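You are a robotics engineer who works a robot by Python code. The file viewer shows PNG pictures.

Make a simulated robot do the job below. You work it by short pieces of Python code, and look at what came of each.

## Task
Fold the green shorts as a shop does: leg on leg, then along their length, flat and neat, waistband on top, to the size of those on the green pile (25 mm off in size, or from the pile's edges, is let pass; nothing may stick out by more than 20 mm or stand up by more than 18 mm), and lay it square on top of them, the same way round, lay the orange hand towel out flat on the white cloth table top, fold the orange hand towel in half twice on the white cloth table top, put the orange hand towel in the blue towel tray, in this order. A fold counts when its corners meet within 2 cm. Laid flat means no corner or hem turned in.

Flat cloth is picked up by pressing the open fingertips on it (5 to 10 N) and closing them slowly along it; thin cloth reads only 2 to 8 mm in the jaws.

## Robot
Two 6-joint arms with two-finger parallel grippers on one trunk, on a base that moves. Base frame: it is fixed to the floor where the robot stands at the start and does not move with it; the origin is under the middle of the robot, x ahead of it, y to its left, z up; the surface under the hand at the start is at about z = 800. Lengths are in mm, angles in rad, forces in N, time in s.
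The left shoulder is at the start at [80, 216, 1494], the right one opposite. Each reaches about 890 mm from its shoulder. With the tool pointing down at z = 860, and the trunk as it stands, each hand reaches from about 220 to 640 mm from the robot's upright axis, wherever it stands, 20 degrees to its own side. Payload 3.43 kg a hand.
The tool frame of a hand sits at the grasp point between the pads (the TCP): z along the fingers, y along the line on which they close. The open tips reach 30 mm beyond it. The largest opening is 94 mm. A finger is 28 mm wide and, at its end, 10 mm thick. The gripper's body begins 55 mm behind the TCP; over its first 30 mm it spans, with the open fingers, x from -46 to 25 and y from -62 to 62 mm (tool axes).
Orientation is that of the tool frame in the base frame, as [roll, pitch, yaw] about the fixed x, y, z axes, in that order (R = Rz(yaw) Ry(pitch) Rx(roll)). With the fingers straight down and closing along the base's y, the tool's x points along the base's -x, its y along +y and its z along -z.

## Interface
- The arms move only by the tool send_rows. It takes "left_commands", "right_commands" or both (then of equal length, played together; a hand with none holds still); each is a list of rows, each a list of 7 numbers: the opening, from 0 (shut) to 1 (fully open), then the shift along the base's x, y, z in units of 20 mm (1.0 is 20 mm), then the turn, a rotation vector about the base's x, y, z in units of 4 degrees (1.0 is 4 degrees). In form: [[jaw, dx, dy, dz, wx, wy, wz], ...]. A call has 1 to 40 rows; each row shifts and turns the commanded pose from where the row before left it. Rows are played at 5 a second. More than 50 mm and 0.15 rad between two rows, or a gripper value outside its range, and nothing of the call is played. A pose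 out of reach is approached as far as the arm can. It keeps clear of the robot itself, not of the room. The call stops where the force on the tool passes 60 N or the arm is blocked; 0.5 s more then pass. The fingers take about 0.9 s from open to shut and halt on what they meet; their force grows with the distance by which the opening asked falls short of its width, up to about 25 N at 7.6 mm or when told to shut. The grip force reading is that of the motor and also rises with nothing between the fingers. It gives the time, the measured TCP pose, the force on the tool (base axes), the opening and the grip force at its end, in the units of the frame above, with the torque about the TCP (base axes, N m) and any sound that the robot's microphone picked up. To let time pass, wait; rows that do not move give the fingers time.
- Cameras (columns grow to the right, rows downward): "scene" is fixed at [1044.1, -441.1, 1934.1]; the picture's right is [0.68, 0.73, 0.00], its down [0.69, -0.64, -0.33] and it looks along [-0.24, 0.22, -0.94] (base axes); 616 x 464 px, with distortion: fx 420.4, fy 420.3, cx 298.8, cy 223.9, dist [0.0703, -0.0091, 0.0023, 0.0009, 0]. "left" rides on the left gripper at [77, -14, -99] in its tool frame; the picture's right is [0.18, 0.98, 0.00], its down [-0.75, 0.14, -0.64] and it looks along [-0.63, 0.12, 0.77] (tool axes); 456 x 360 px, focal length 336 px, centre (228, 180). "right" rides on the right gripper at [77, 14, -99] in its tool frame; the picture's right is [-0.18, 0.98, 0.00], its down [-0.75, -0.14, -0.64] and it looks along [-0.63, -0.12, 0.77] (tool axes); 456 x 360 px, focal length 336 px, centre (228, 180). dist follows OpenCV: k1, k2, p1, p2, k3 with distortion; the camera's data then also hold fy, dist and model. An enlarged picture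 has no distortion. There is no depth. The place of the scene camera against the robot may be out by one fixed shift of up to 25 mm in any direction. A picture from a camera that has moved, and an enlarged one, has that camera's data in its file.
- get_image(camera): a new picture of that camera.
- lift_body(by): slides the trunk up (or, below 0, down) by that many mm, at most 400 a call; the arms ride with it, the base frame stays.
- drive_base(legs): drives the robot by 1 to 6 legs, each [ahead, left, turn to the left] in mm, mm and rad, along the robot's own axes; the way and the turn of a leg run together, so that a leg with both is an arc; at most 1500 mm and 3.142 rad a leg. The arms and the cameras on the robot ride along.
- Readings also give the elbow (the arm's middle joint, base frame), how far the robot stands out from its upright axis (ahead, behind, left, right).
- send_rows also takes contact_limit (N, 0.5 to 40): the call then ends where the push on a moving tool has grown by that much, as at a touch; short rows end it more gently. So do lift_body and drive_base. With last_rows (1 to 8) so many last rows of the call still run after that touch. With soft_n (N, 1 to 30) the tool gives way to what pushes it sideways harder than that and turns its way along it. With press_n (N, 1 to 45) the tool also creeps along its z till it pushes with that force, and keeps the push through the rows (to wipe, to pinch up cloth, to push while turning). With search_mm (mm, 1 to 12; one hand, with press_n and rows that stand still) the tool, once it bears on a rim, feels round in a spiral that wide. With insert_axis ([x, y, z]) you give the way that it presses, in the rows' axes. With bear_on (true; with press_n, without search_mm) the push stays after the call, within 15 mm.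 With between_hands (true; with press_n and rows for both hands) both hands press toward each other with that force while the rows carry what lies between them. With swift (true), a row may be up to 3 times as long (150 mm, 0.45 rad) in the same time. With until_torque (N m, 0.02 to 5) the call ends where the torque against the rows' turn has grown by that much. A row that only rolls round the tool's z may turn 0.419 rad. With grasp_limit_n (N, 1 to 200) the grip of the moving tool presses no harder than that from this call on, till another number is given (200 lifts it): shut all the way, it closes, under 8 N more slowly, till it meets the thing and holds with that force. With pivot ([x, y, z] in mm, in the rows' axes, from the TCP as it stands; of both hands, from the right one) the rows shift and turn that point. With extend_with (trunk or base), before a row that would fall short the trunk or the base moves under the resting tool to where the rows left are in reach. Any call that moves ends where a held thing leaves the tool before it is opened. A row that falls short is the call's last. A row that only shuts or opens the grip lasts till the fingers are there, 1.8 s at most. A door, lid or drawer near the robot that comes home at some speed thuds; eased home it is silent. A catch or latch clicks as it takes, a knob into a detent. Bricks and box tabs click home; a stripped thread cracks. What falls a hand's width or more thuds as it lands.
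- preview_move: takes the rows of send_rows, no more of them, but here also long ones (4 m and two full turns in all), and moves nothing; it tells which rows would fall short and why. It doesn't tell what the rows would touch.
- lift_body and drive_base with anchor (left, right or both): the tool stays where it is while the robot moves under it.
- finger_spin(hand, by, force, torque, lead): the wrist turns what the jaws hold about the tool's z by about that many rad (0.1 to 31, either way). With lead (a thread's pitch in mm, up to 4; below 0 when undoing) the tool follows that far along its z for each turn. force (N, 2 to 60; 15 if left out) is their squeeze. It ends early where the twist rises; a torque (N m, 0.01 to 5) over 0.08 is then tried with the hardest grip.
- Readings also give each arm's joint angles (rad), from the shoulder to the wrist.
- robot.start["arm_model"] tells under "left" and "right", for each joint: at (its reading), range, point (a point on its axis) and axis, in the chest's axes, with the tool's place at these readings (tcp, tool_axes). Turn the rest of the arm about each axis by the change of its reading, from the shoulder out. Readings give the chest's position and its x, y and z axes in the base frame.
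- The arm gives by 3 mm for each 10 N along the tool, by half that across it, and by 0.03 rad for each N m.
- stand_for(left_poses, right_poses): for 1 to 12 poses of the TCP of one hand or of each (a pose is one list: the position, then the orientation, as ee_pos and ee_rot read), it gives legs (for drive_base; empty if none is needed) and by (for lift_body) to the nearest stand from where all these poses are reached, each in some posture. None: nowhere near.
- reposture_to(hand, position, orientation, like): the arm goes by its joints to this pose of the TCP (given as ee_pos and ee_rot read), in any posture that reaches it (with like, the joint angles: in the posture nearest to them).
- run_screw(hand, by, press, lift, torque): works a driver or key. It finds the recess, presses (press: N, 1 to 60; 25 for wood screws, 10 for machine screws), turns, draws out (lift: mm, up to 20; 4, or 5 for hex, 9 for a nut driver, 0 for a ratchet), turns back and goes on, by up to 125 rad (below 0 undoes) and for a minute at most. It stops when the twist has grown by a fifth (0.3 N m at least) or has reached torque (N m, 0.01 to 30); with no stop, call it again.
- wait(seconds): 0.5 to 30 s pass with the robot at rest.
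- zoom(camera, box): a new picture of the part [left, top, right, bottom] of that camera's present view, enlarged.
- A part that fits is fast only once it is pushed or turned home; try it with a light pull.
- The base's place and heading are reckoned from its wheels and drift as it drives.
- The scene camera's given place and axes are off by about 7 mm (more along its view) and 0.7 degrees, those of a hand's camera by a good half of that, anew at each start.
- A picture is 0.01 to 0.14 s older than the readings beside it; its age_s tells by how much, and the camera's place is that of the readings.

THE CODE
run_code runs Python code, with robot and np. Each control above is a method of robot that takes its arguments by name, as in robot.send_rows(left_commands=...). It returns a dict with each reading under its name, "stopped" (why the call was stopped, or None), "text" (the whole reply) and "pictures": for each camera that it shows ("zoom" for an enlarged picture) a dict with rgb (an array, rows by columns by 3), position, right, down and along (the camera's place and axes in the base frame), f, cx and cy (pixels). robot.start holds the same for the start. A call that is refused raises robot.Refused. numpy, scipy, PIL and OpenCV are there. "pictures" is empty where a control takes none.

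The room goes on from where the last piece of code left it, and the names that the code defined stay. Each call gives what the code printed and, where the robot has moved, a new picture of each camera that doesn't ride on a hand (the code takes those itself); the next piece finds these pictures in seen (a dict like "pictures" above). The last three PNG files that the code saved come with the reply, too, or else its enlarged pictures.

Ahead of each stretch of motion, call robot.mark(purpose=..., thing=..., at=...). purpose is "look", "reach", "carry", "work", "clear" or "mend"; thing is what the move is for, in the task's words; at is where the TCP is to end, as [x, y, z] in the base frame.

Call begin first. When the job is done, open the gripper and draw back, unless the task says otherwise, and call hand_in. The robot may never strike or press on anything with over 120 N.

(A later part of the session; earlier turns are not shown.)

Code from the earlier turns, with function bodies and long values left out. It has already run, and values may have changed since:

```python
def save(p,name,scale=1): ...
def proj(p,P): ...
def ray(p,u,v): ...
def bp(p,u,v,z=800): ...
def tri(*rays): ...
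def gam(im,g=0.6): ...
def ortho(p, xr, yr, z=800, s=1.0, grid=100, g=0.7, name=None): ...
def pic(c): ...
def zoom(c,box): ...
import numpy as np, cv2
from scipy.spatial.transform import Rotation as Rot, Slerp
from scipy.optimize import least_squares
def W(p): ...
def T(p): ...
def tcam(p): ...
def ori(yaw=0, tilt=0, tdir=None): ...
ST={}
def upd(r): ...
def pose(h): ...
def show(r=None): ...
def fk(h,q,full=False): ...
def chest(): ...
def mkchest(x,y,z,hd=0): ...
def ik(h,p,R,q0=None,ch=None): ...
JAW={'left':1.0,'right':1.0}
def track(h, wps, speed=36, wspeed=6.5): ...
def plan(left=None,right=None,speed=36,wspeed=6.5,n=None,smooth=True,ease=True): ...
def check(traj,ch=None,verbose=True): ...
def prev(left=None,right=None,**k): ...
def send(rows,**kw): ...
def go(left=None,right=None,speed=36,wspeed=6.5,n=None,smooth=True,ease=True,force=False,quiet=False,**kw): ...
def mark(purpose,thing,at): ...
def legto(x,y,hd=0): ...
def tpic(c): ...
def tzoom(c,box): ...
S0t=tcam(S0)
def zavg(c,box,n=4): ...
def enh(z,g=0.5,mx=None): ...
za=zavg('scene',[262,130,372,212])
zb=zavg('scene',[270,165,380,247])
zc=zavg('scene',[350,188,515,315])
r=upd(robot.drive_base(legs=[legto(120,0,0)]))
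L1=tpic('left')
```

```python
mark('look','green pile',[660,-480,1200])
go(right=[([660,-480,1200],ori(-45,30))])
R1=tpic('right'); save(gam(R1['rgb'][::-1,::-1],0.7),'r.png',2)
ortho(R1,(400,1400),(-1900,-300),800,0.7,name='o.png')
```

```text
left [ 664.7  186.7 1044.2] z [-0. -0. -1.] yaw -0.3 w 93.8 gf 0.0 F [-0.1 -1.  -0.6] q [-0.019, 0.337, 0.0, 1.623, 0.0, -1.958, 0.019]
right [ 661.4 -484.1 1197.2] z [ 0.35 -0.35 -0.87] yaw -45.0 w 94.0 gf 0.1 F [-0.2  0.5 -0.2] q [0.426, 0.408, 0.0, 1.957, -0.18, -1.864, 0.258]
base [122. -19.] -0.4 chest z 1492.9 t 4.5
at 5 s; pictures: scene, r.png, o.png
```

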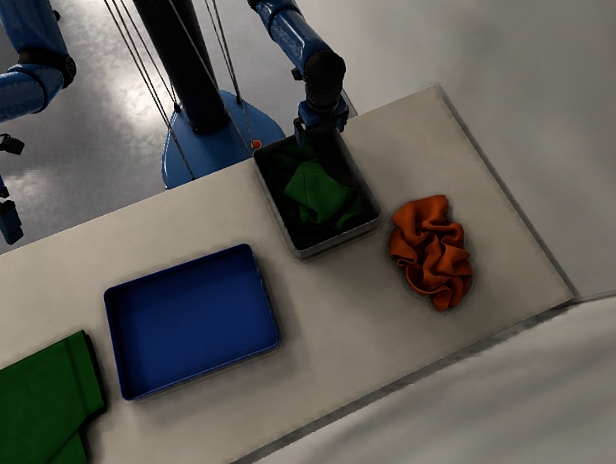

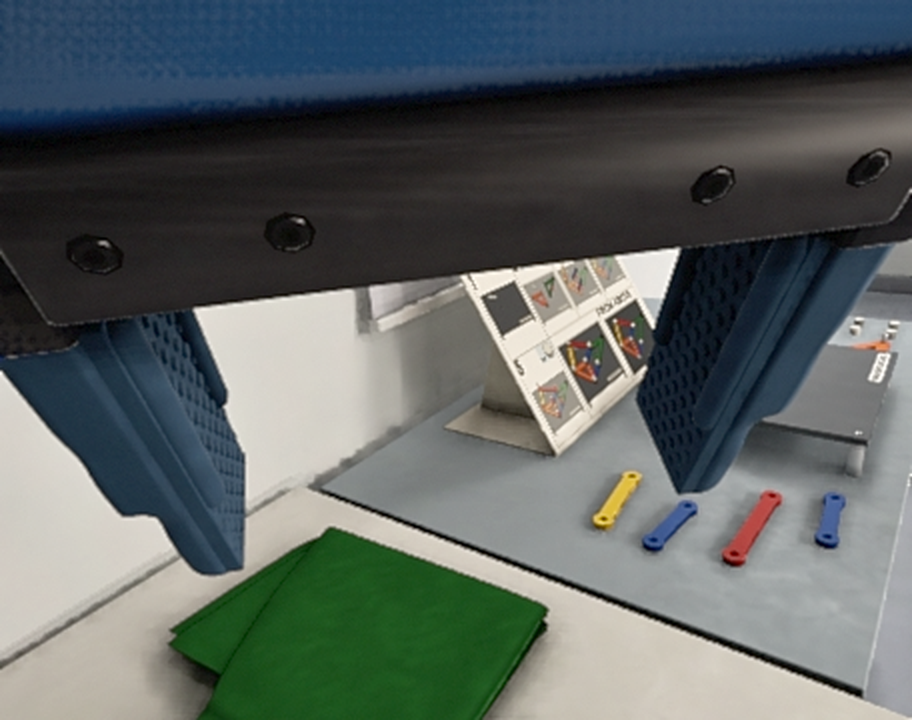

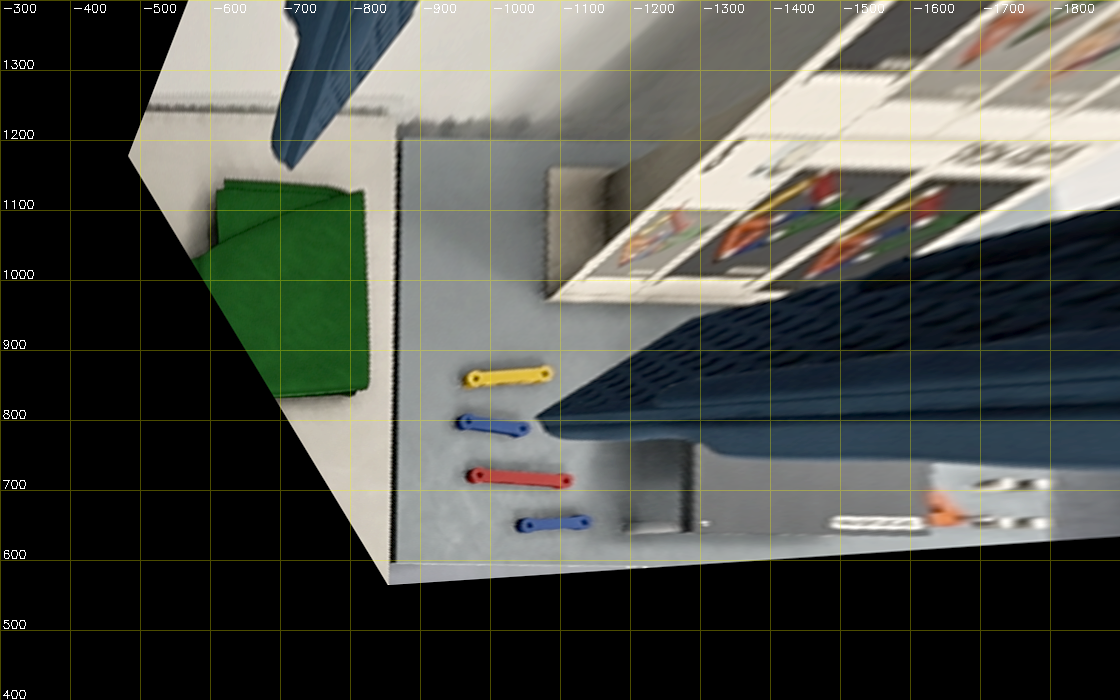

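```python
Rp=zavg('right',[170,0,400,173],3); save(enh(Rp,0.6)[::-1,::-1],'z1.png',2)
zl=zavg('scene',[275,75,375,150],2)
def draw(z,pts,im=None,sc=2,col=(255,0,0),g=0.5):
    if im is None: im=cv2.resize(enh(z,g),None,fx=sc,fy=sc,interpolation=cv2.INTER_CUBIC)
    for P in pts:
        u,v=proj(z,P); cv2.circle(im,(int(round((u+.5)*sc-.5)),int(round((v+.5)*sc-.5))),3,col,-1)
    return im
def tips(h):
    p,R=pose(h); w=ST[h+'_grip_width']/2
    return [p+R@np.array([x,s*(w+t),30]) for s in(-1,1) for x in(-14,14) for t in(0,10)]
save(draw(zl,tips('left')+[pose('left')[0]]),'z2.png')
zr=zavg('scene',[0,170,100,245],2)
save(draw(zr,tips('right')+[pose('right')[0]]),'z3.png')
```

```text
at 5 s; pictures: z1.png, z2.png, z3.png
```

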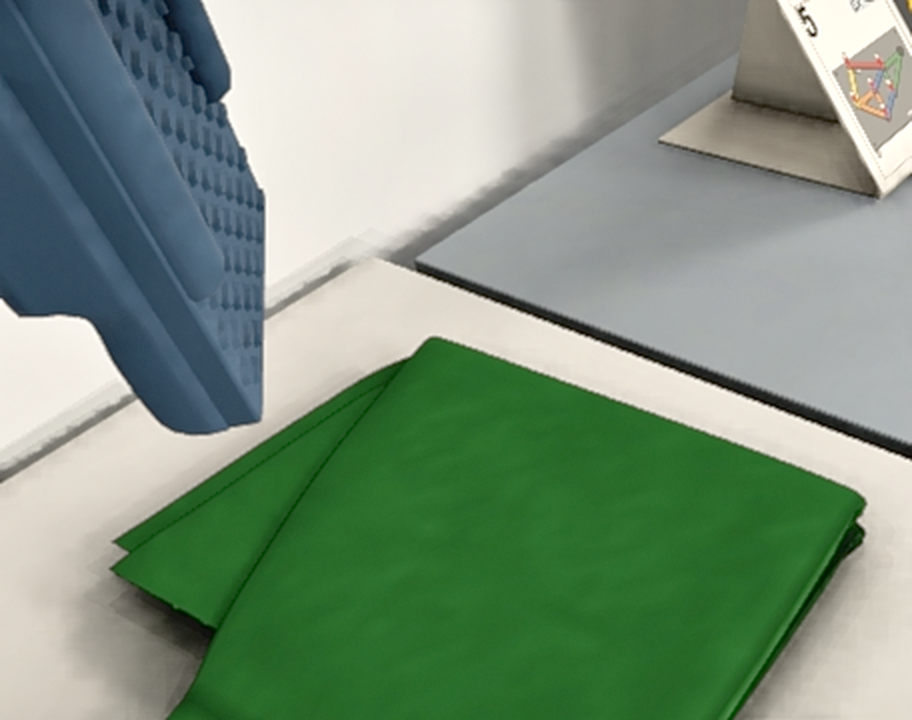

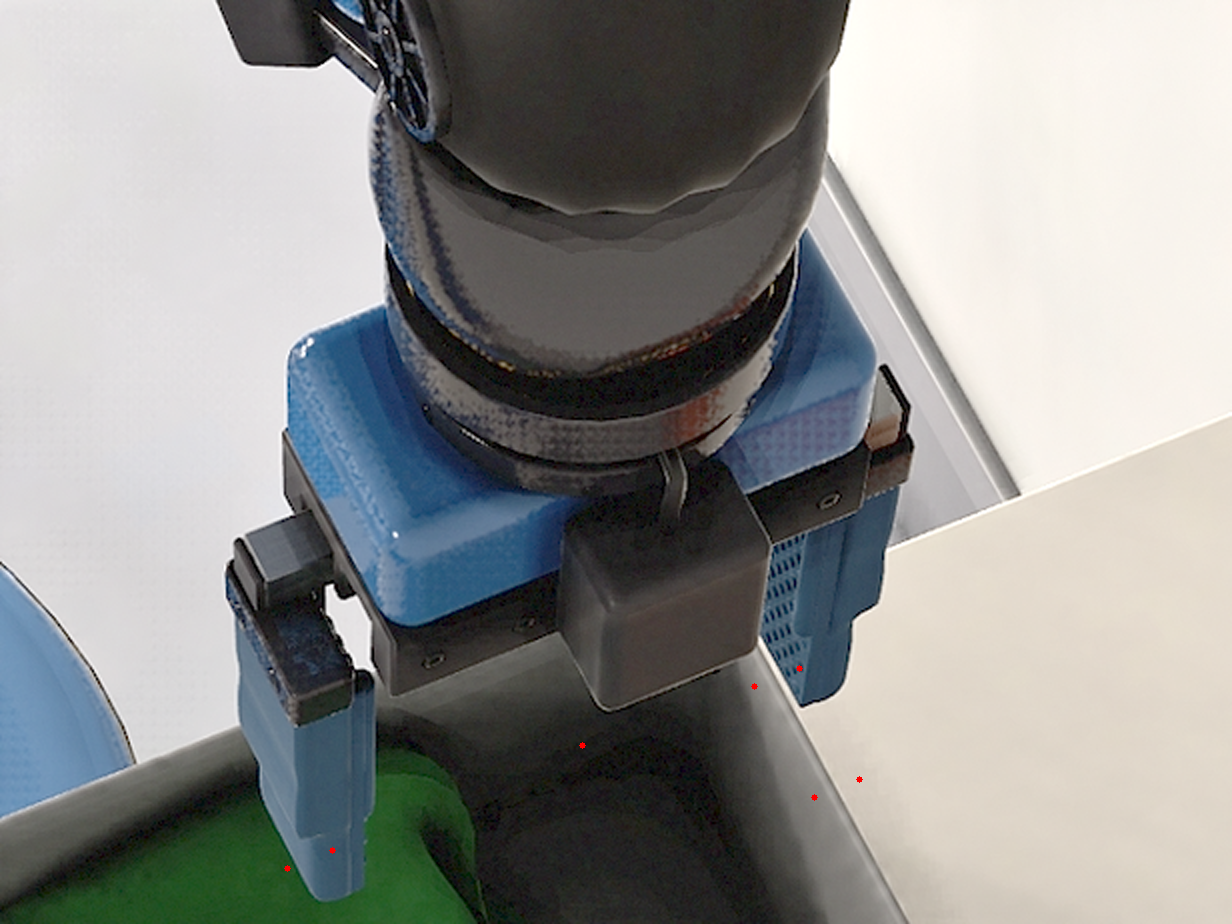

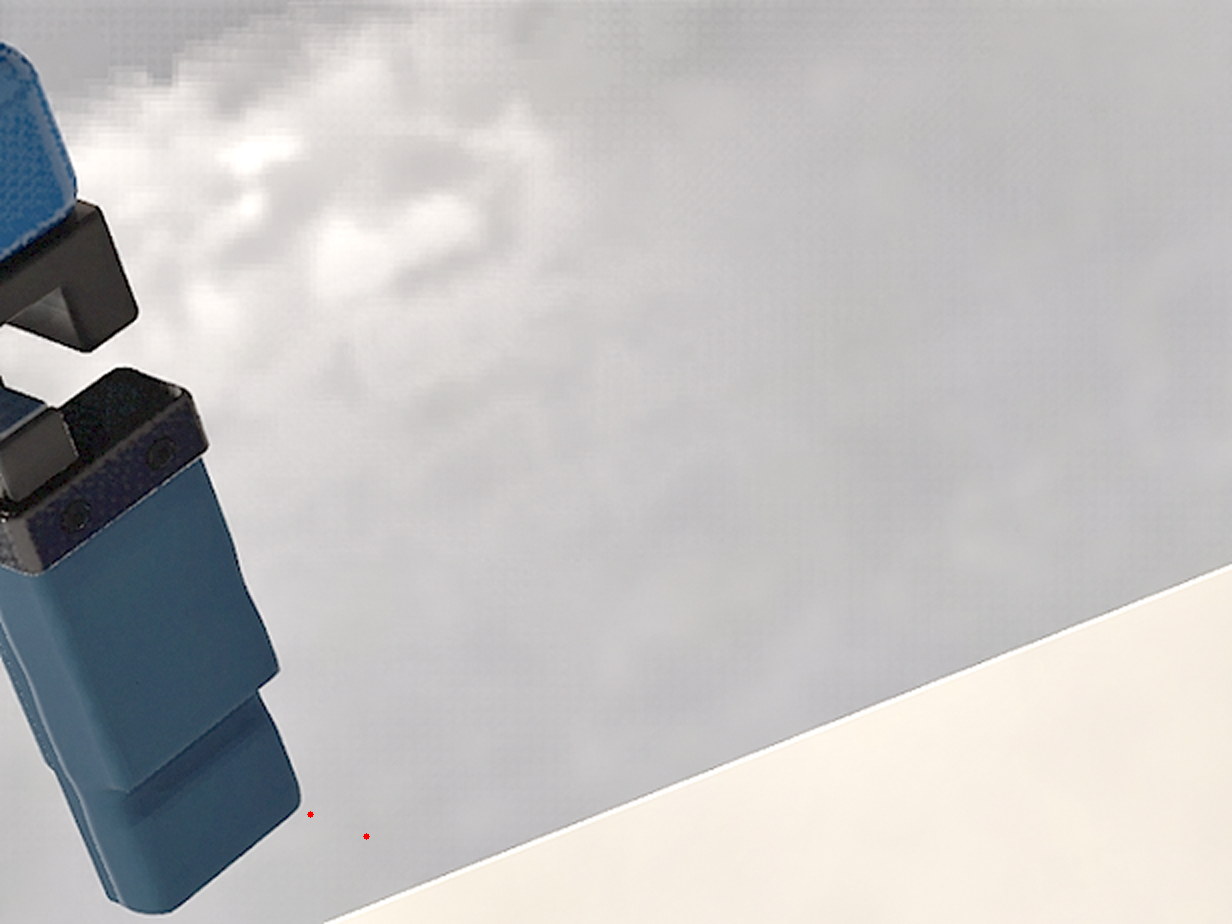

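```python
Lz=zavg('left',[40,0,300,205],4); save(enh(Lz,0.5,110),'z1.png',2)
zt=zavg('scene',[90,235,310,400],2); save(enh(zt,0.5),'z2.png',2)
zp=zavg('scene',[0,320,190,463],2); save(enh(zp,0.5),'z3.png',2)
def px(u,v,sc=2): return ((u+.5)/sc-.5,(v+.5)/sc-.5)
def tp(h,x,y,z=30):
    p,R=pose(h); return p+R@np.array([x,y,z])
def nocam(z): return {k:v for k,v in z.items() if k not in('rgb','f32')}
CAL=[(nocam(zl),px(803,706),tp('left',-14,49)),(nocam(zl),px(365,888),tp('left',-14,-49)),(nocam(zr),px(305,815),tp('right',-14,59)),(nocam(zr),px(160,922),tp('right',14,59))]
for c,uv,P in CAL: print(uv,proj(c,P))
for s in(-1,1):
  for x in(-14,14): print(s,x,proj(L1,tp('left',x,s*49))*2)
```

```text
(401.25, 352.75) [411.62219359 396.16038738]
(182.25, 443.75) [189.71339581 483.51260576]
(152.25, 407.25) [116.50318072 478.80536506]
(79.75, 460.75) [188.4861462  420.17683916]
-1 -14 [237.08356297 279.04980848]
-1 14 [234.12223027 166.38191249]
1 -14 [638.28508919 340.17617793]
1 14 [682.92627982 243.410565  ]
at 5 s; pictures: z1.png, z2.png, z3.png
```

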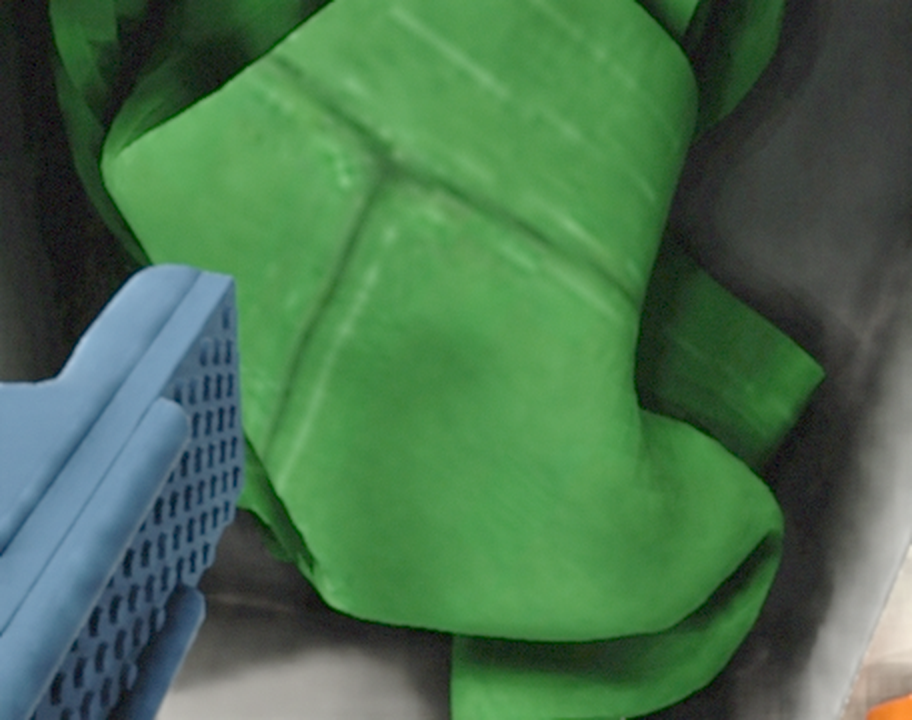

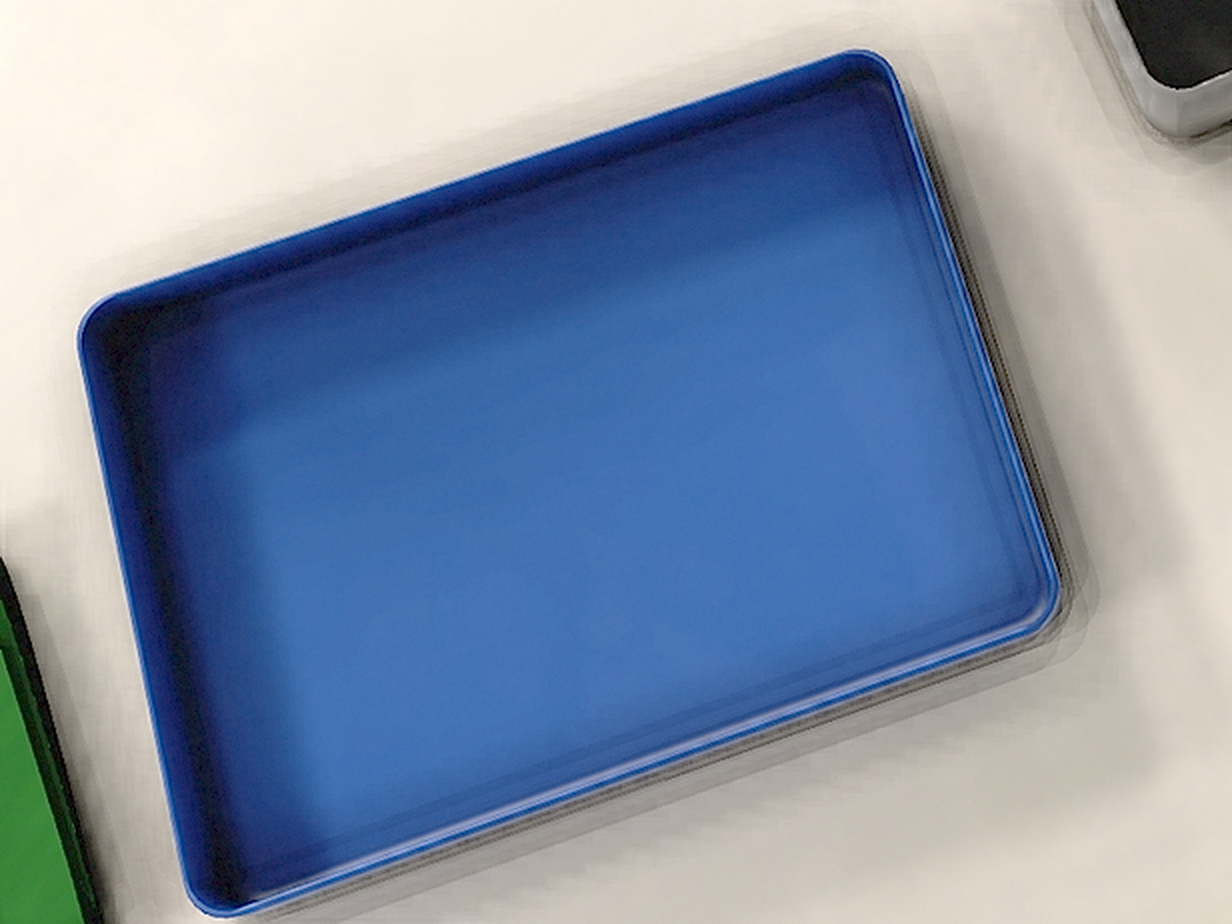

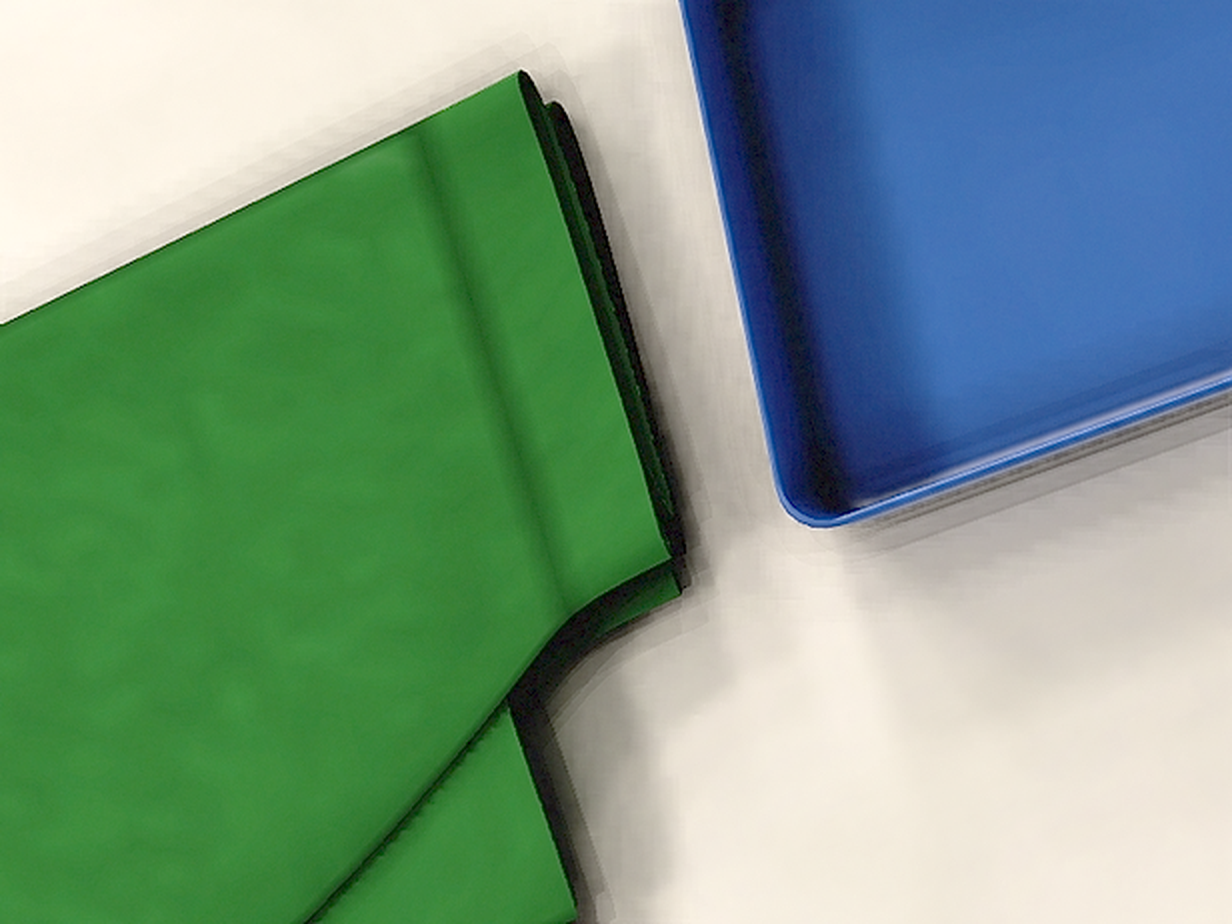

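```python
CAL=[(nocam(zl),px(803,706),tp('left',-14,51)),(nocam(zl),px(365,888),tp('left',-14,-51)),(nocam(zr),px(305,815),tp('right',14,60)),(nocam(zr),px(160,922),tp('right',-14,60))]
COR=np.zeros(6)
def cor(c,x=None):
    x=COR if x is None else x
    q=dict(c); R=Rot.from_rotvec(np.radians(x[3:])).as_matrix()
    q['position']=c['position']+x[:3]
    for k in('right','down','along'): q[k]=R@c[k]
    return q
def rd(o,d,P): return np.cross(P-o,d)
# shared points: scene vs hand camera
PAIRS=[(nocam(za),px(468,477),nocam(Lz),px(388,163)),(nocam(za),px(247,700),nocam(Lz),px(104,172)),(nocam(zp),px(577,916),nocam(Rp),(455-px(110,570)[0],359-px(110,570)[1]))]
def fitcam(CAL,PAIRS=[],x0=None):
    def f(x):
        r=[]
        for c,uv,P in CAL: r+=list(rd(*ray(cor(c,x),*uv),P)/1.5)
        for c,uv,c2,uv2 in PAIRS:
            o,d=ray(cor(c,x),*uv); o2,d2=ray(c2,*uv2); n=np.cross(d,d2); r.append((o-o2)@n/np.linalg.norm(n)/4)
        return np.r_[r,x[:3]/15,x[3:]/0.6]
    s=least_squares(f,np.zeros(6)); print(s.x.round(2),np.abs(s.fun).round(1)); return s.x
COR=fitcam(CAL,PAIRS[:2])
for c,uv,c2,uv2 in PAIRS: print(tri(ray(cor(c),*uv),ray(c2,*uv2)))
print('band edge',[bp(cor(za),*px(*uv),z=885).round(0) for uv in[(430,375),(490,355),(570,360),(650,385),(360,500),(715,485)]])
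print('left rim', tri(ray(cor(S0t),381,213),ray(L1,268,232)))
print('towel corner',tri(ray(cor(zc),*px(340,215)),ray(L1,284,203)))
```

```text
[  3.73   0.29 -17.52  -0.28  -0.09  -0.62] [1.8 0.5 1.1 1.6 0.  0.8 0.4 0.5 0.5 0.  0.5 0.2 1.3 1.  0.2 0.  1.2 0.5
 0.2 1. ]
(array([681.99944453, 132.68114129, 889.05027755]), [2.5, 2.5])
(array([703.69648876,  64.35418549, 867.21503422]), [2.0, 2.0])
(array([1105.95618303, -597.6996929 ,  819.23326609]), [0.7, 0.7])
band edge [array([653., 139., 885.]), array([654., 155., 885.]), array([663., 172., 885.]), array([678., 186., 885.]), array([676., 110., 885.]), array([708., 189., 885.])]
left rim (array([871.87386701, 270.82789221, 882.85860345]), [1.0, 1.0])
towel corner (array([881.95775232, 308.33650213, 820.10969784]), [6.0, 6.0])
at 5 s; pictures: none, as the robot has not moved
```

```python
mark('reach','green shorts',[668,150,895])
go(left=[([660,153,965],ori(-22))])
L2=zavg('left',[0,0,456,360],3); save(enh(L2,0.5,130)[::-1,::-1],'z1.png',2)
zl=zavg('scene',[270,105,380,187],2); 
def tips(h):
    p,R=pose(h); w=ST[h+'_grip_width']/2+4
    return [p+R@np.array([x,s*(w+t),30]) for s in(-1,1) for x in(-14,14) for t in(0,9)]
save(draw(cor(zl),tips('left')),'z2.png')
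```

```text
left [660.1 152.9 963.5] z [ 0.  0. -1.] yaw -21.8 w 93.8 gf 0.1 F [ 0.2 -0.2 -1.5] q [-0.093, 0.291, 0.0, 1.435, 0.0, -1.724, -0.283]
right [ 661.4 -483.9 1197.1] z [ 0.35 -0.35 -0.87] yaw -45.1 w 94.0 gf 0.0 F [-0.9  0.1  0.5] q [0.426, 0.407, 0.0, 1.957, -0.18, -1.864, 0.258]
base [122. -19.] -0.4 chest z 1492.9 t 6.1
at 6 s; pictures: scene, z1.png, z2.png
```

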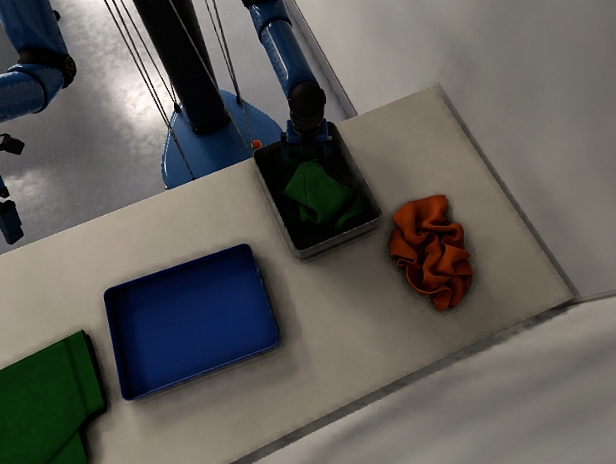

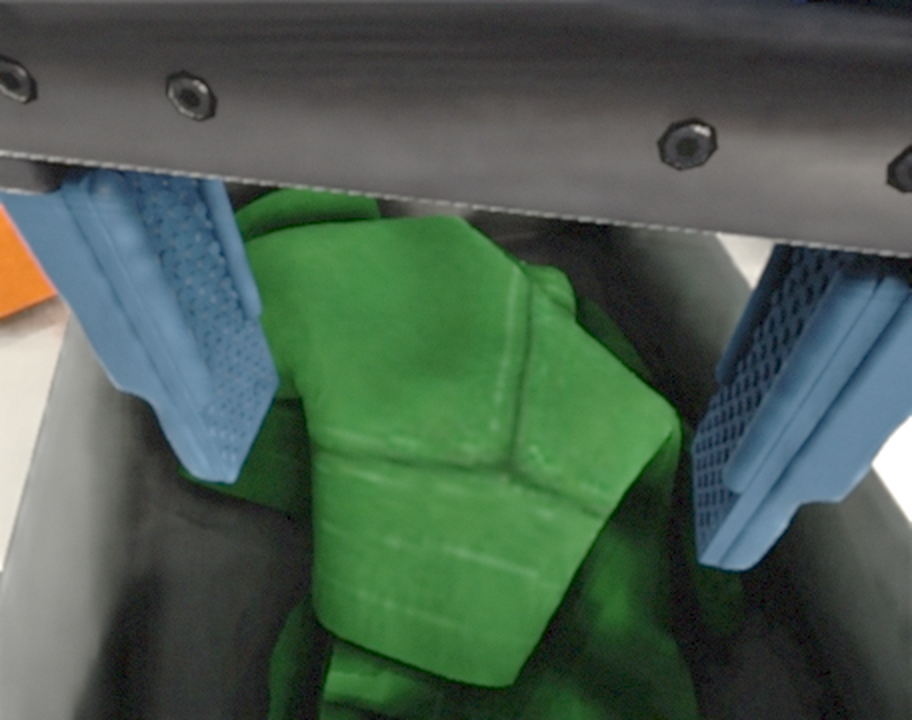

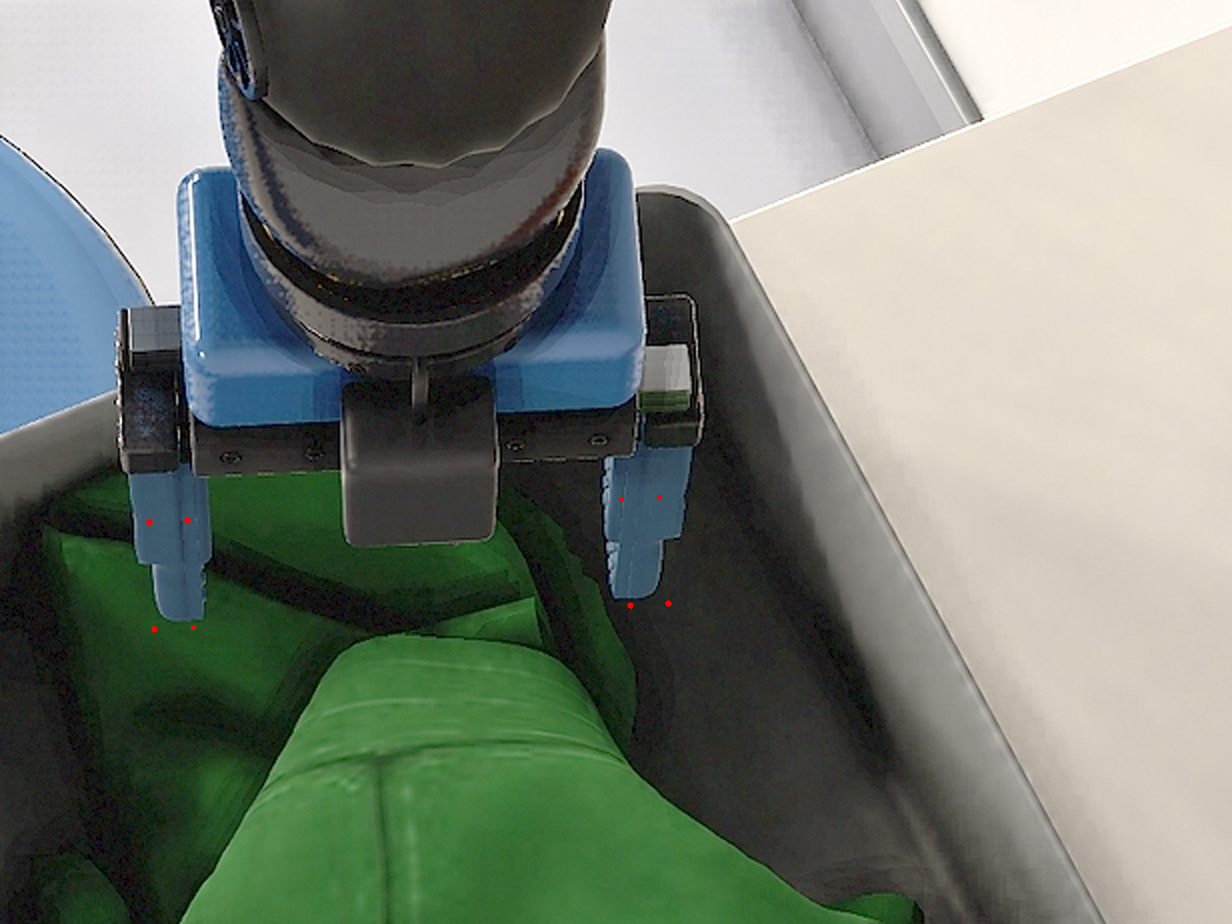

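```python
def fl(u,v,sc=2,w=456,h=360):
    a,b=px(u,v,sc); return (w-1-a,h-1-b)
print(tri(ray(L2,*fl(514,468)),ray(Lz,*px(388,163))), tri(ray(L2,*fl(514,468)),ray(cor(za),*px(468,477))))
print(tri(ray(L2,*fl(678,412)),ray(Lz,*px(104,172))), tri(ray(L2,*fl(678,412)),ray(cor(za),*px(247,700))))
print(tri(ray(L2,*fl(512,685)),ray(cor(za),*px(440,367))))
print(tri(ray(L2,*fl(320,622)),ray(cor(za),*px(640,378))))
print(tri(ray(L2,*fl(312,450)),ray(cor(za),*px(712,478))))
print(tri(ray(L2,*fl(602,518)),ray(cor(za),*px(358,502))))
a=zavg('scene',[280,145,330,183],2); save(draw(cor(a),tips('left')),'z1.png')
a=zavg('left',[60,0,360,237],3); save(enh(a,0.5,130)[::-1,::-1],'z2.png',2)
```

```text
(array([682.27992589, 129.41519289, 885.11712955]), [0.4, 0.4]) (array([681.60490438, 132.42934529, 888.28147977]), [2.9, 2.9])
(array([701.13455016,  63.89135585, 870.7987826 ]), [0.1, 0.1]) (array([703.90934232,  64.17379233, 867.91652592]), [2.2, 2.2])
(array([632.97108841, 145.141764  , 850.1513865 ]), [5.2, 5.2])
(array([659.63781146, 194.36426988, 850.8595065 ]), [0.4, 0.4])
(array([704.20314607, 190.22630382, 879.87830537]), [0.3, 0.3])
(array([668.56589442, 107.75426883, 872.82459995]), [4.1, 4.1])
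at 6 s; pictures: z1.png, z2.png
```

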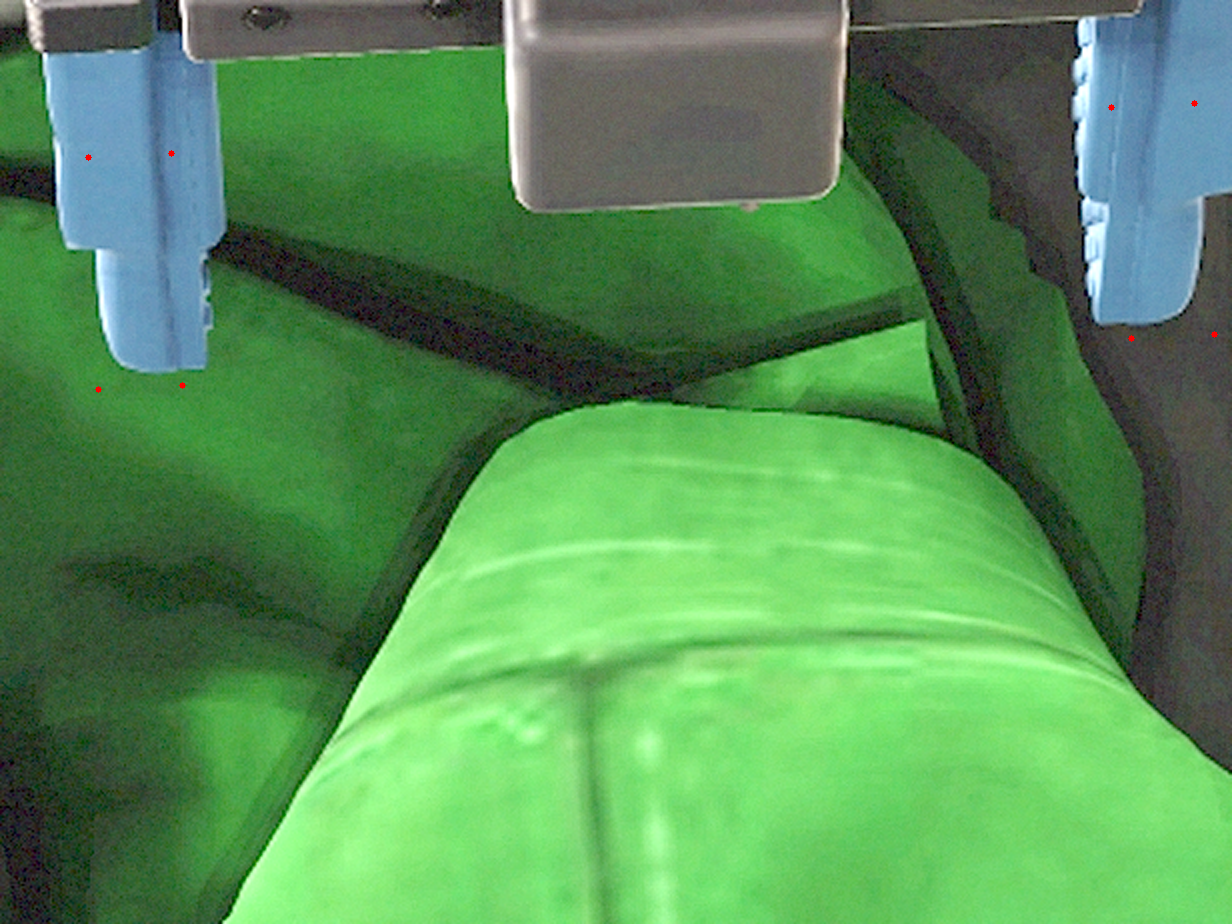

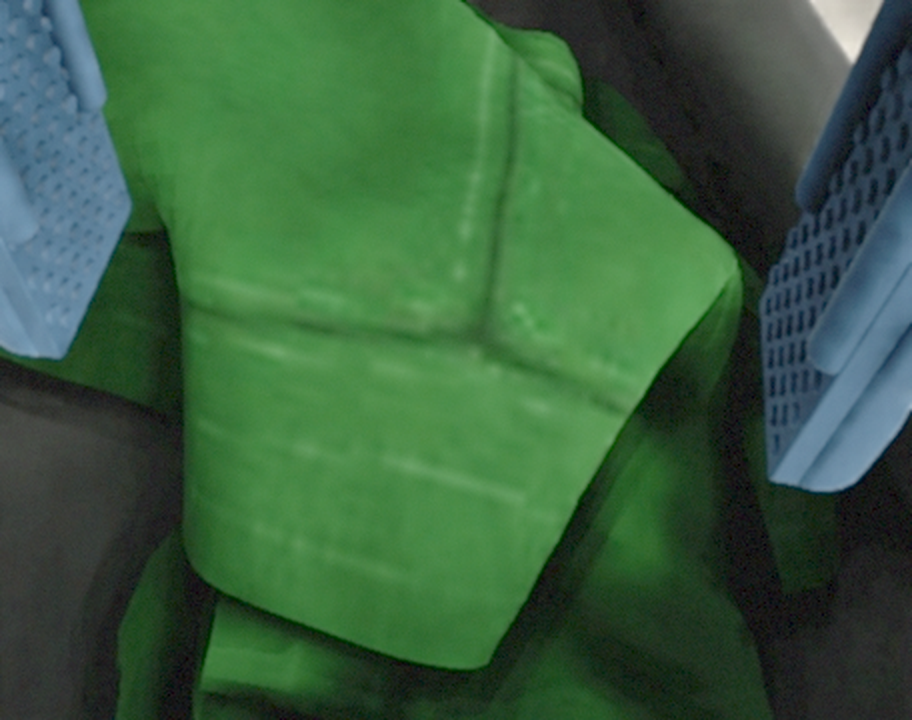

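```python
mark('reach','green shorts',[664,159,870])
r=go(left=[([664,159,870],ori(-24))],speed=25)
def grip(left=None,right=None,n=1,**kw):
    rows={}
    for h,v in(('left',left),('right',right)):
        if v is not None: rows[h+'_commands']=[[float(JAW[h]+(v-JAW[h])*(i+1)/n),0,0,0,0,0,0] for i in range(n)]
    r=send(rows,**kw); show(r); return r
grip(left=0,n=4)
a=zavg('left',[0,0,456,360],2); save(enh(a,0.5,130)[::-1,::-1],'z1.png',2)
a=zavg('scene',[250,115,390,220],2); save(enh(a,0.5,110),'z2.png',2)
```

```text
left [665.1 156.1 871.6] z [ 0. -0. -1.] yaw -24.2 w 93.8 gf 0.1 F [ 1.5 -0.2 -0.2] q [-0.082, 0.34, 0.0, 1.072, 0.003, -1.41, -0.335]
right [ 661.5 -483.9 1197. ] z [ 0.35 -0.35 -0.87] yaw -45.1 w 94.0 gf 0.0 F [-0.4 -0.7 -0.1] q [0.426, 0.407, 0.0, 1.957, -0.18, -1.864, 0.258]
base [122. -19.] -0.4 chest z 1492.9 t 7.7
left [664.9 156.4 871.3] z [ 0.  0. -1.] yaw -24.0 w 9.8 gf 25.0 F [-0.1  0.3  1. ] q [-0.082, 0.34, 0.0, 1.07, -0.002, -1.408, -0.33]
right [ 661.4 -483.9 1197.1] z [ 0.35 -0.35 -0.87] yaw -45.1 w 94.0 gf 0.1 F [ 0.1  0.1 -0.5] q [0.426, 0.407, 0.0, 1.957, -0.18, -1.864, 0.258]
base [122. -19.] -0.4 chest z 1492.9 t 11.7
at 12 s; pictures: scene, z1.png, z2.png
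```

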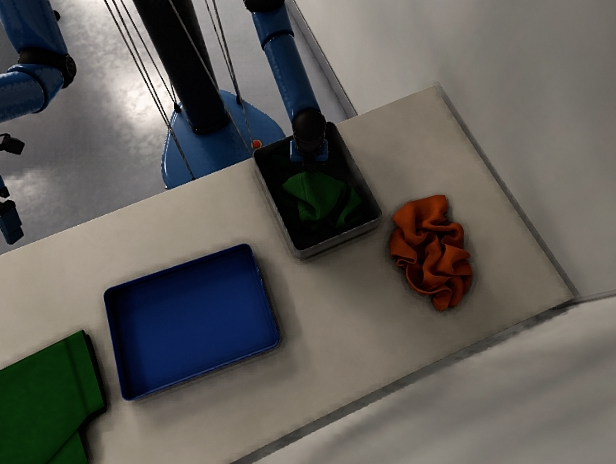

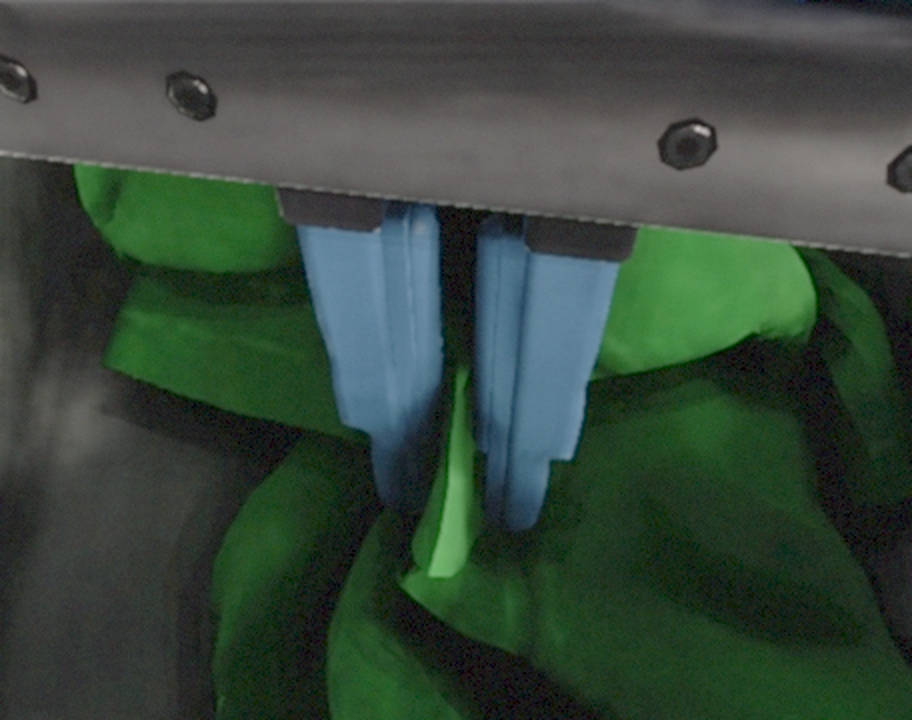

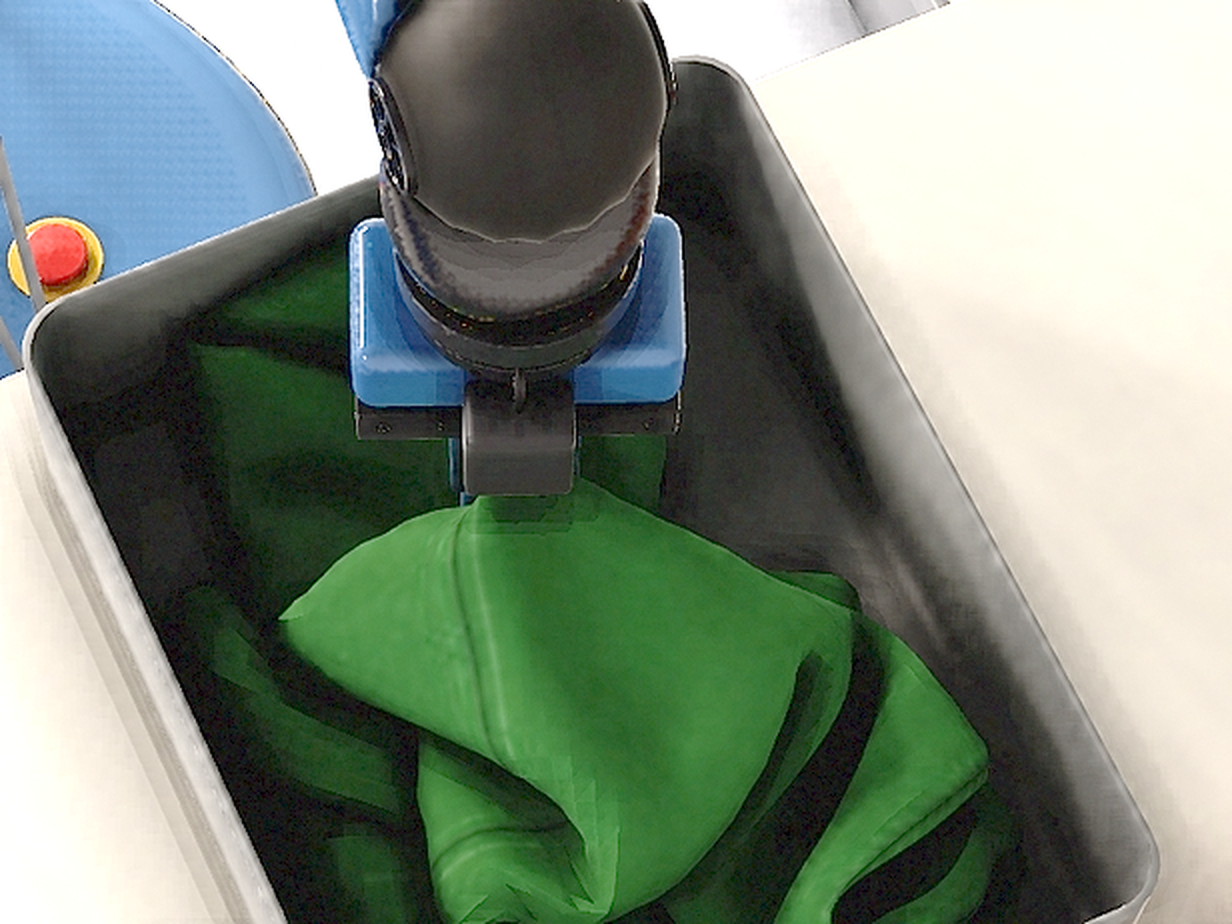

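```python
wp=[([675,158,1020],ori(-22,5)),([700,155,1200],ori(-18,35)),([720,150,1400],ori(-15,68))]
prev(left=wp)
mark('carry','green shorts',wp[-1][0])
go(left=wp,speed=34)
a=zavg('left',[0,0,456,360],2); save(enh(a,0.5)[::-1,::-1],'z1.png',2)
a=zavg('scene',[150,0,480,250],2); save(enh(a,0.5),'z2.png',2)
```

```text
left n 17 maxerr 0.0 at 16 qend [ 0.01  0.47  0.    2.35  0.25 -1.64 -0.08] maxdq 0.12
17 rows; every row is in reach
left [ 721.1  151.9 1402.4] z [ 0.89 -0.24 -0.38] yaw -15.2 w 9.3 gf 23.2 F [ 0.8 -0.5 -2.1] q [0.021, 0.483, 0.0, 2.346, 0.262, -1.656, -0.086]
right [ 661.5 -483.7 1197.3] z [ 0.35 -0.35 -0.87] yaw -45.1 w 94.0 gf 0.1 F [ 0.5 -0.3  0.1] q [0.426, 0.407, 0.0, 1.958, -0.18, -1.866, 0.258]
base [122. -19.] -0.4 chest z 1492.9 t 16.7
at 18 s; pictures: scene, z1.png, z2.png
```

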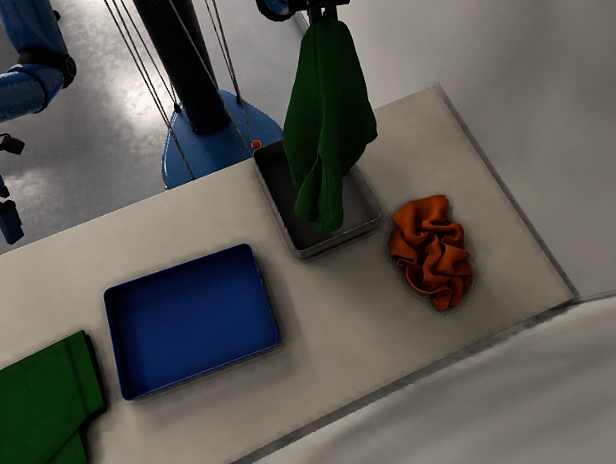

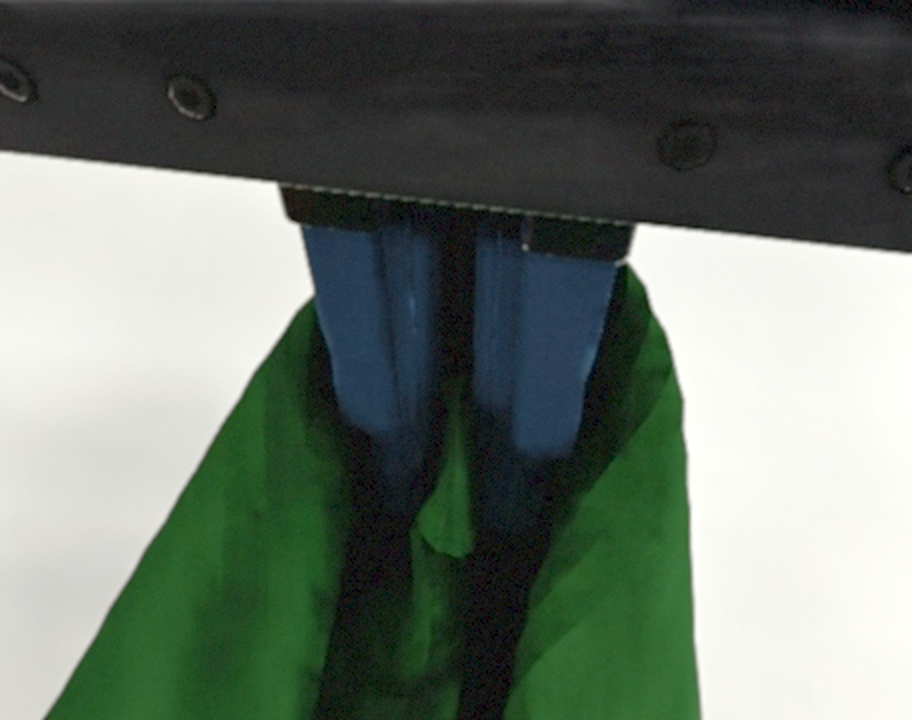

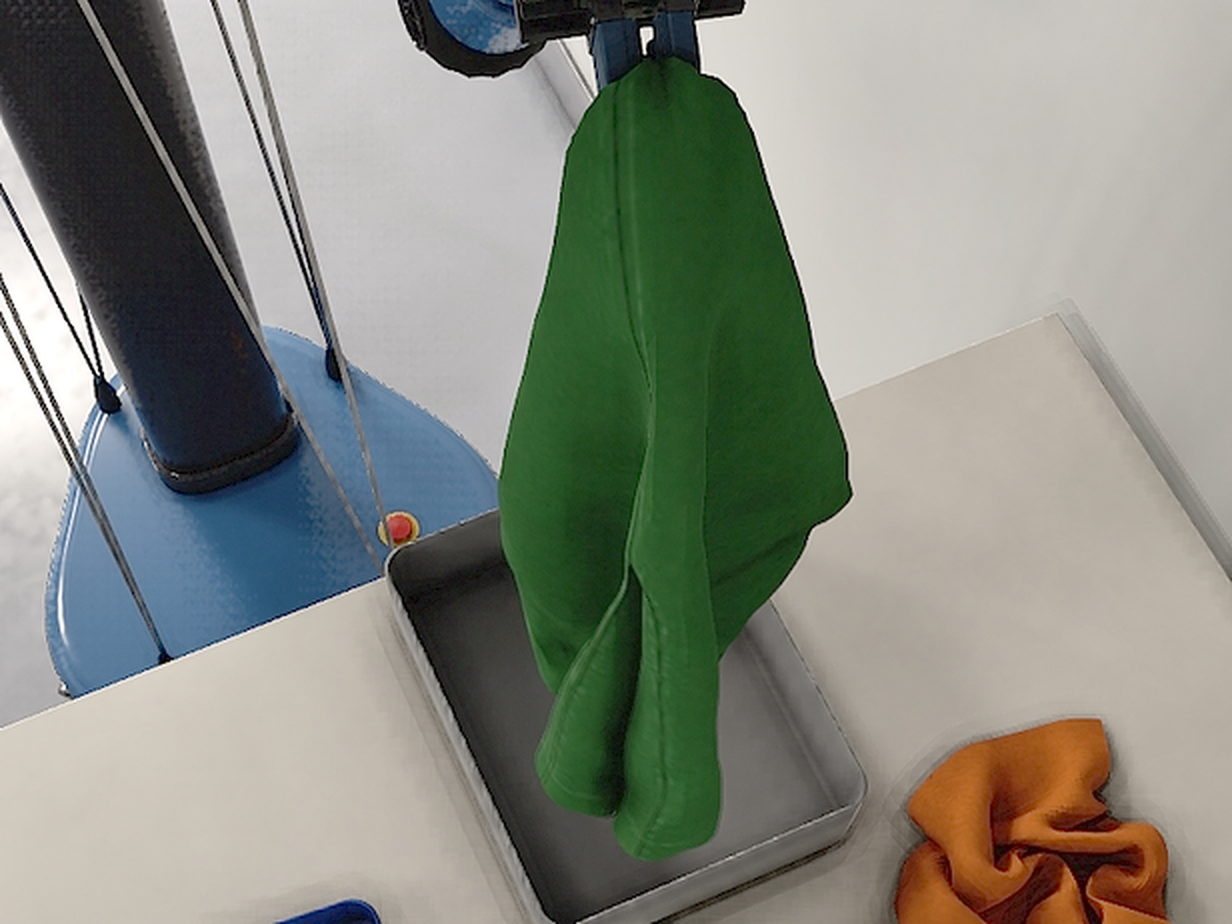

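```python
def ikpath(h,wps,ch,q0=None,n=4):
    q=np.array(ST[h+'_joint angles'] if q0 is None else q0); out=[]
    for p,R in wps:
        q,e=ik(h,p,R,q,ch); out.append((np.round(p,0).tolist(),round(e,1),q.round(2).tolist()))
    for o in out: print(h,o)
    return q
for bx,by in[(180,-250),(200,-285)]:
    ch=mkchest(bx,by,1493); print(bx,by)
    ikpath('left',[([610,-60,1430],ori(-50,75)),([610,-90,1320],ori(-75,75)),([610,-300,1100],ori(-85,50)),([610,-540,880],ori(-90,15))],ch)
a=zavg('scene',[255,120,400,240],2); save(enh(a,0.5,110),'z2.png',2)
```

```text
180 -250
left ([610, -60, 1430], 7.8, [0.52, 0.41, 0.0, 2.57, 1.38, -1.8, -0.16])
left ([610, -90, 1320], 0.0, [0.43, 0.19, 0.0, 2.29, 1.54, -1.88, -0.68])
left ([610, -300, 1100], 0.0, [-0.31, 0.04, 0.0, 1.97, 0.78, -1.57, -0.99])
left ([610, -540, 880], 19.2, [-0.92, 0.83, 0.0, 0.22, 0.21, -0.8, -0.78])
200 -285
left ([610, -60, 1430], 5.7, [0.67, 0.41, 0.0, 2.57, 1.52, -1.83, -0.17])
left ([610, -90, 1320], 0.0, [0.55, 0.19, 0.0, 2.3, 1.63, -1.95, -0.68])
left ([610, -300, 1100], 0.0, [-0.23, -0.04, 0.0, 2.05, 0.82, -1.63, -1.04])
left ([610, -540, 880], 0.0, [-0.9, 0.66, 0.0, 0.54, 0.19, -1.0, -0.76])
at 19 s; pictures: z2.png
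```

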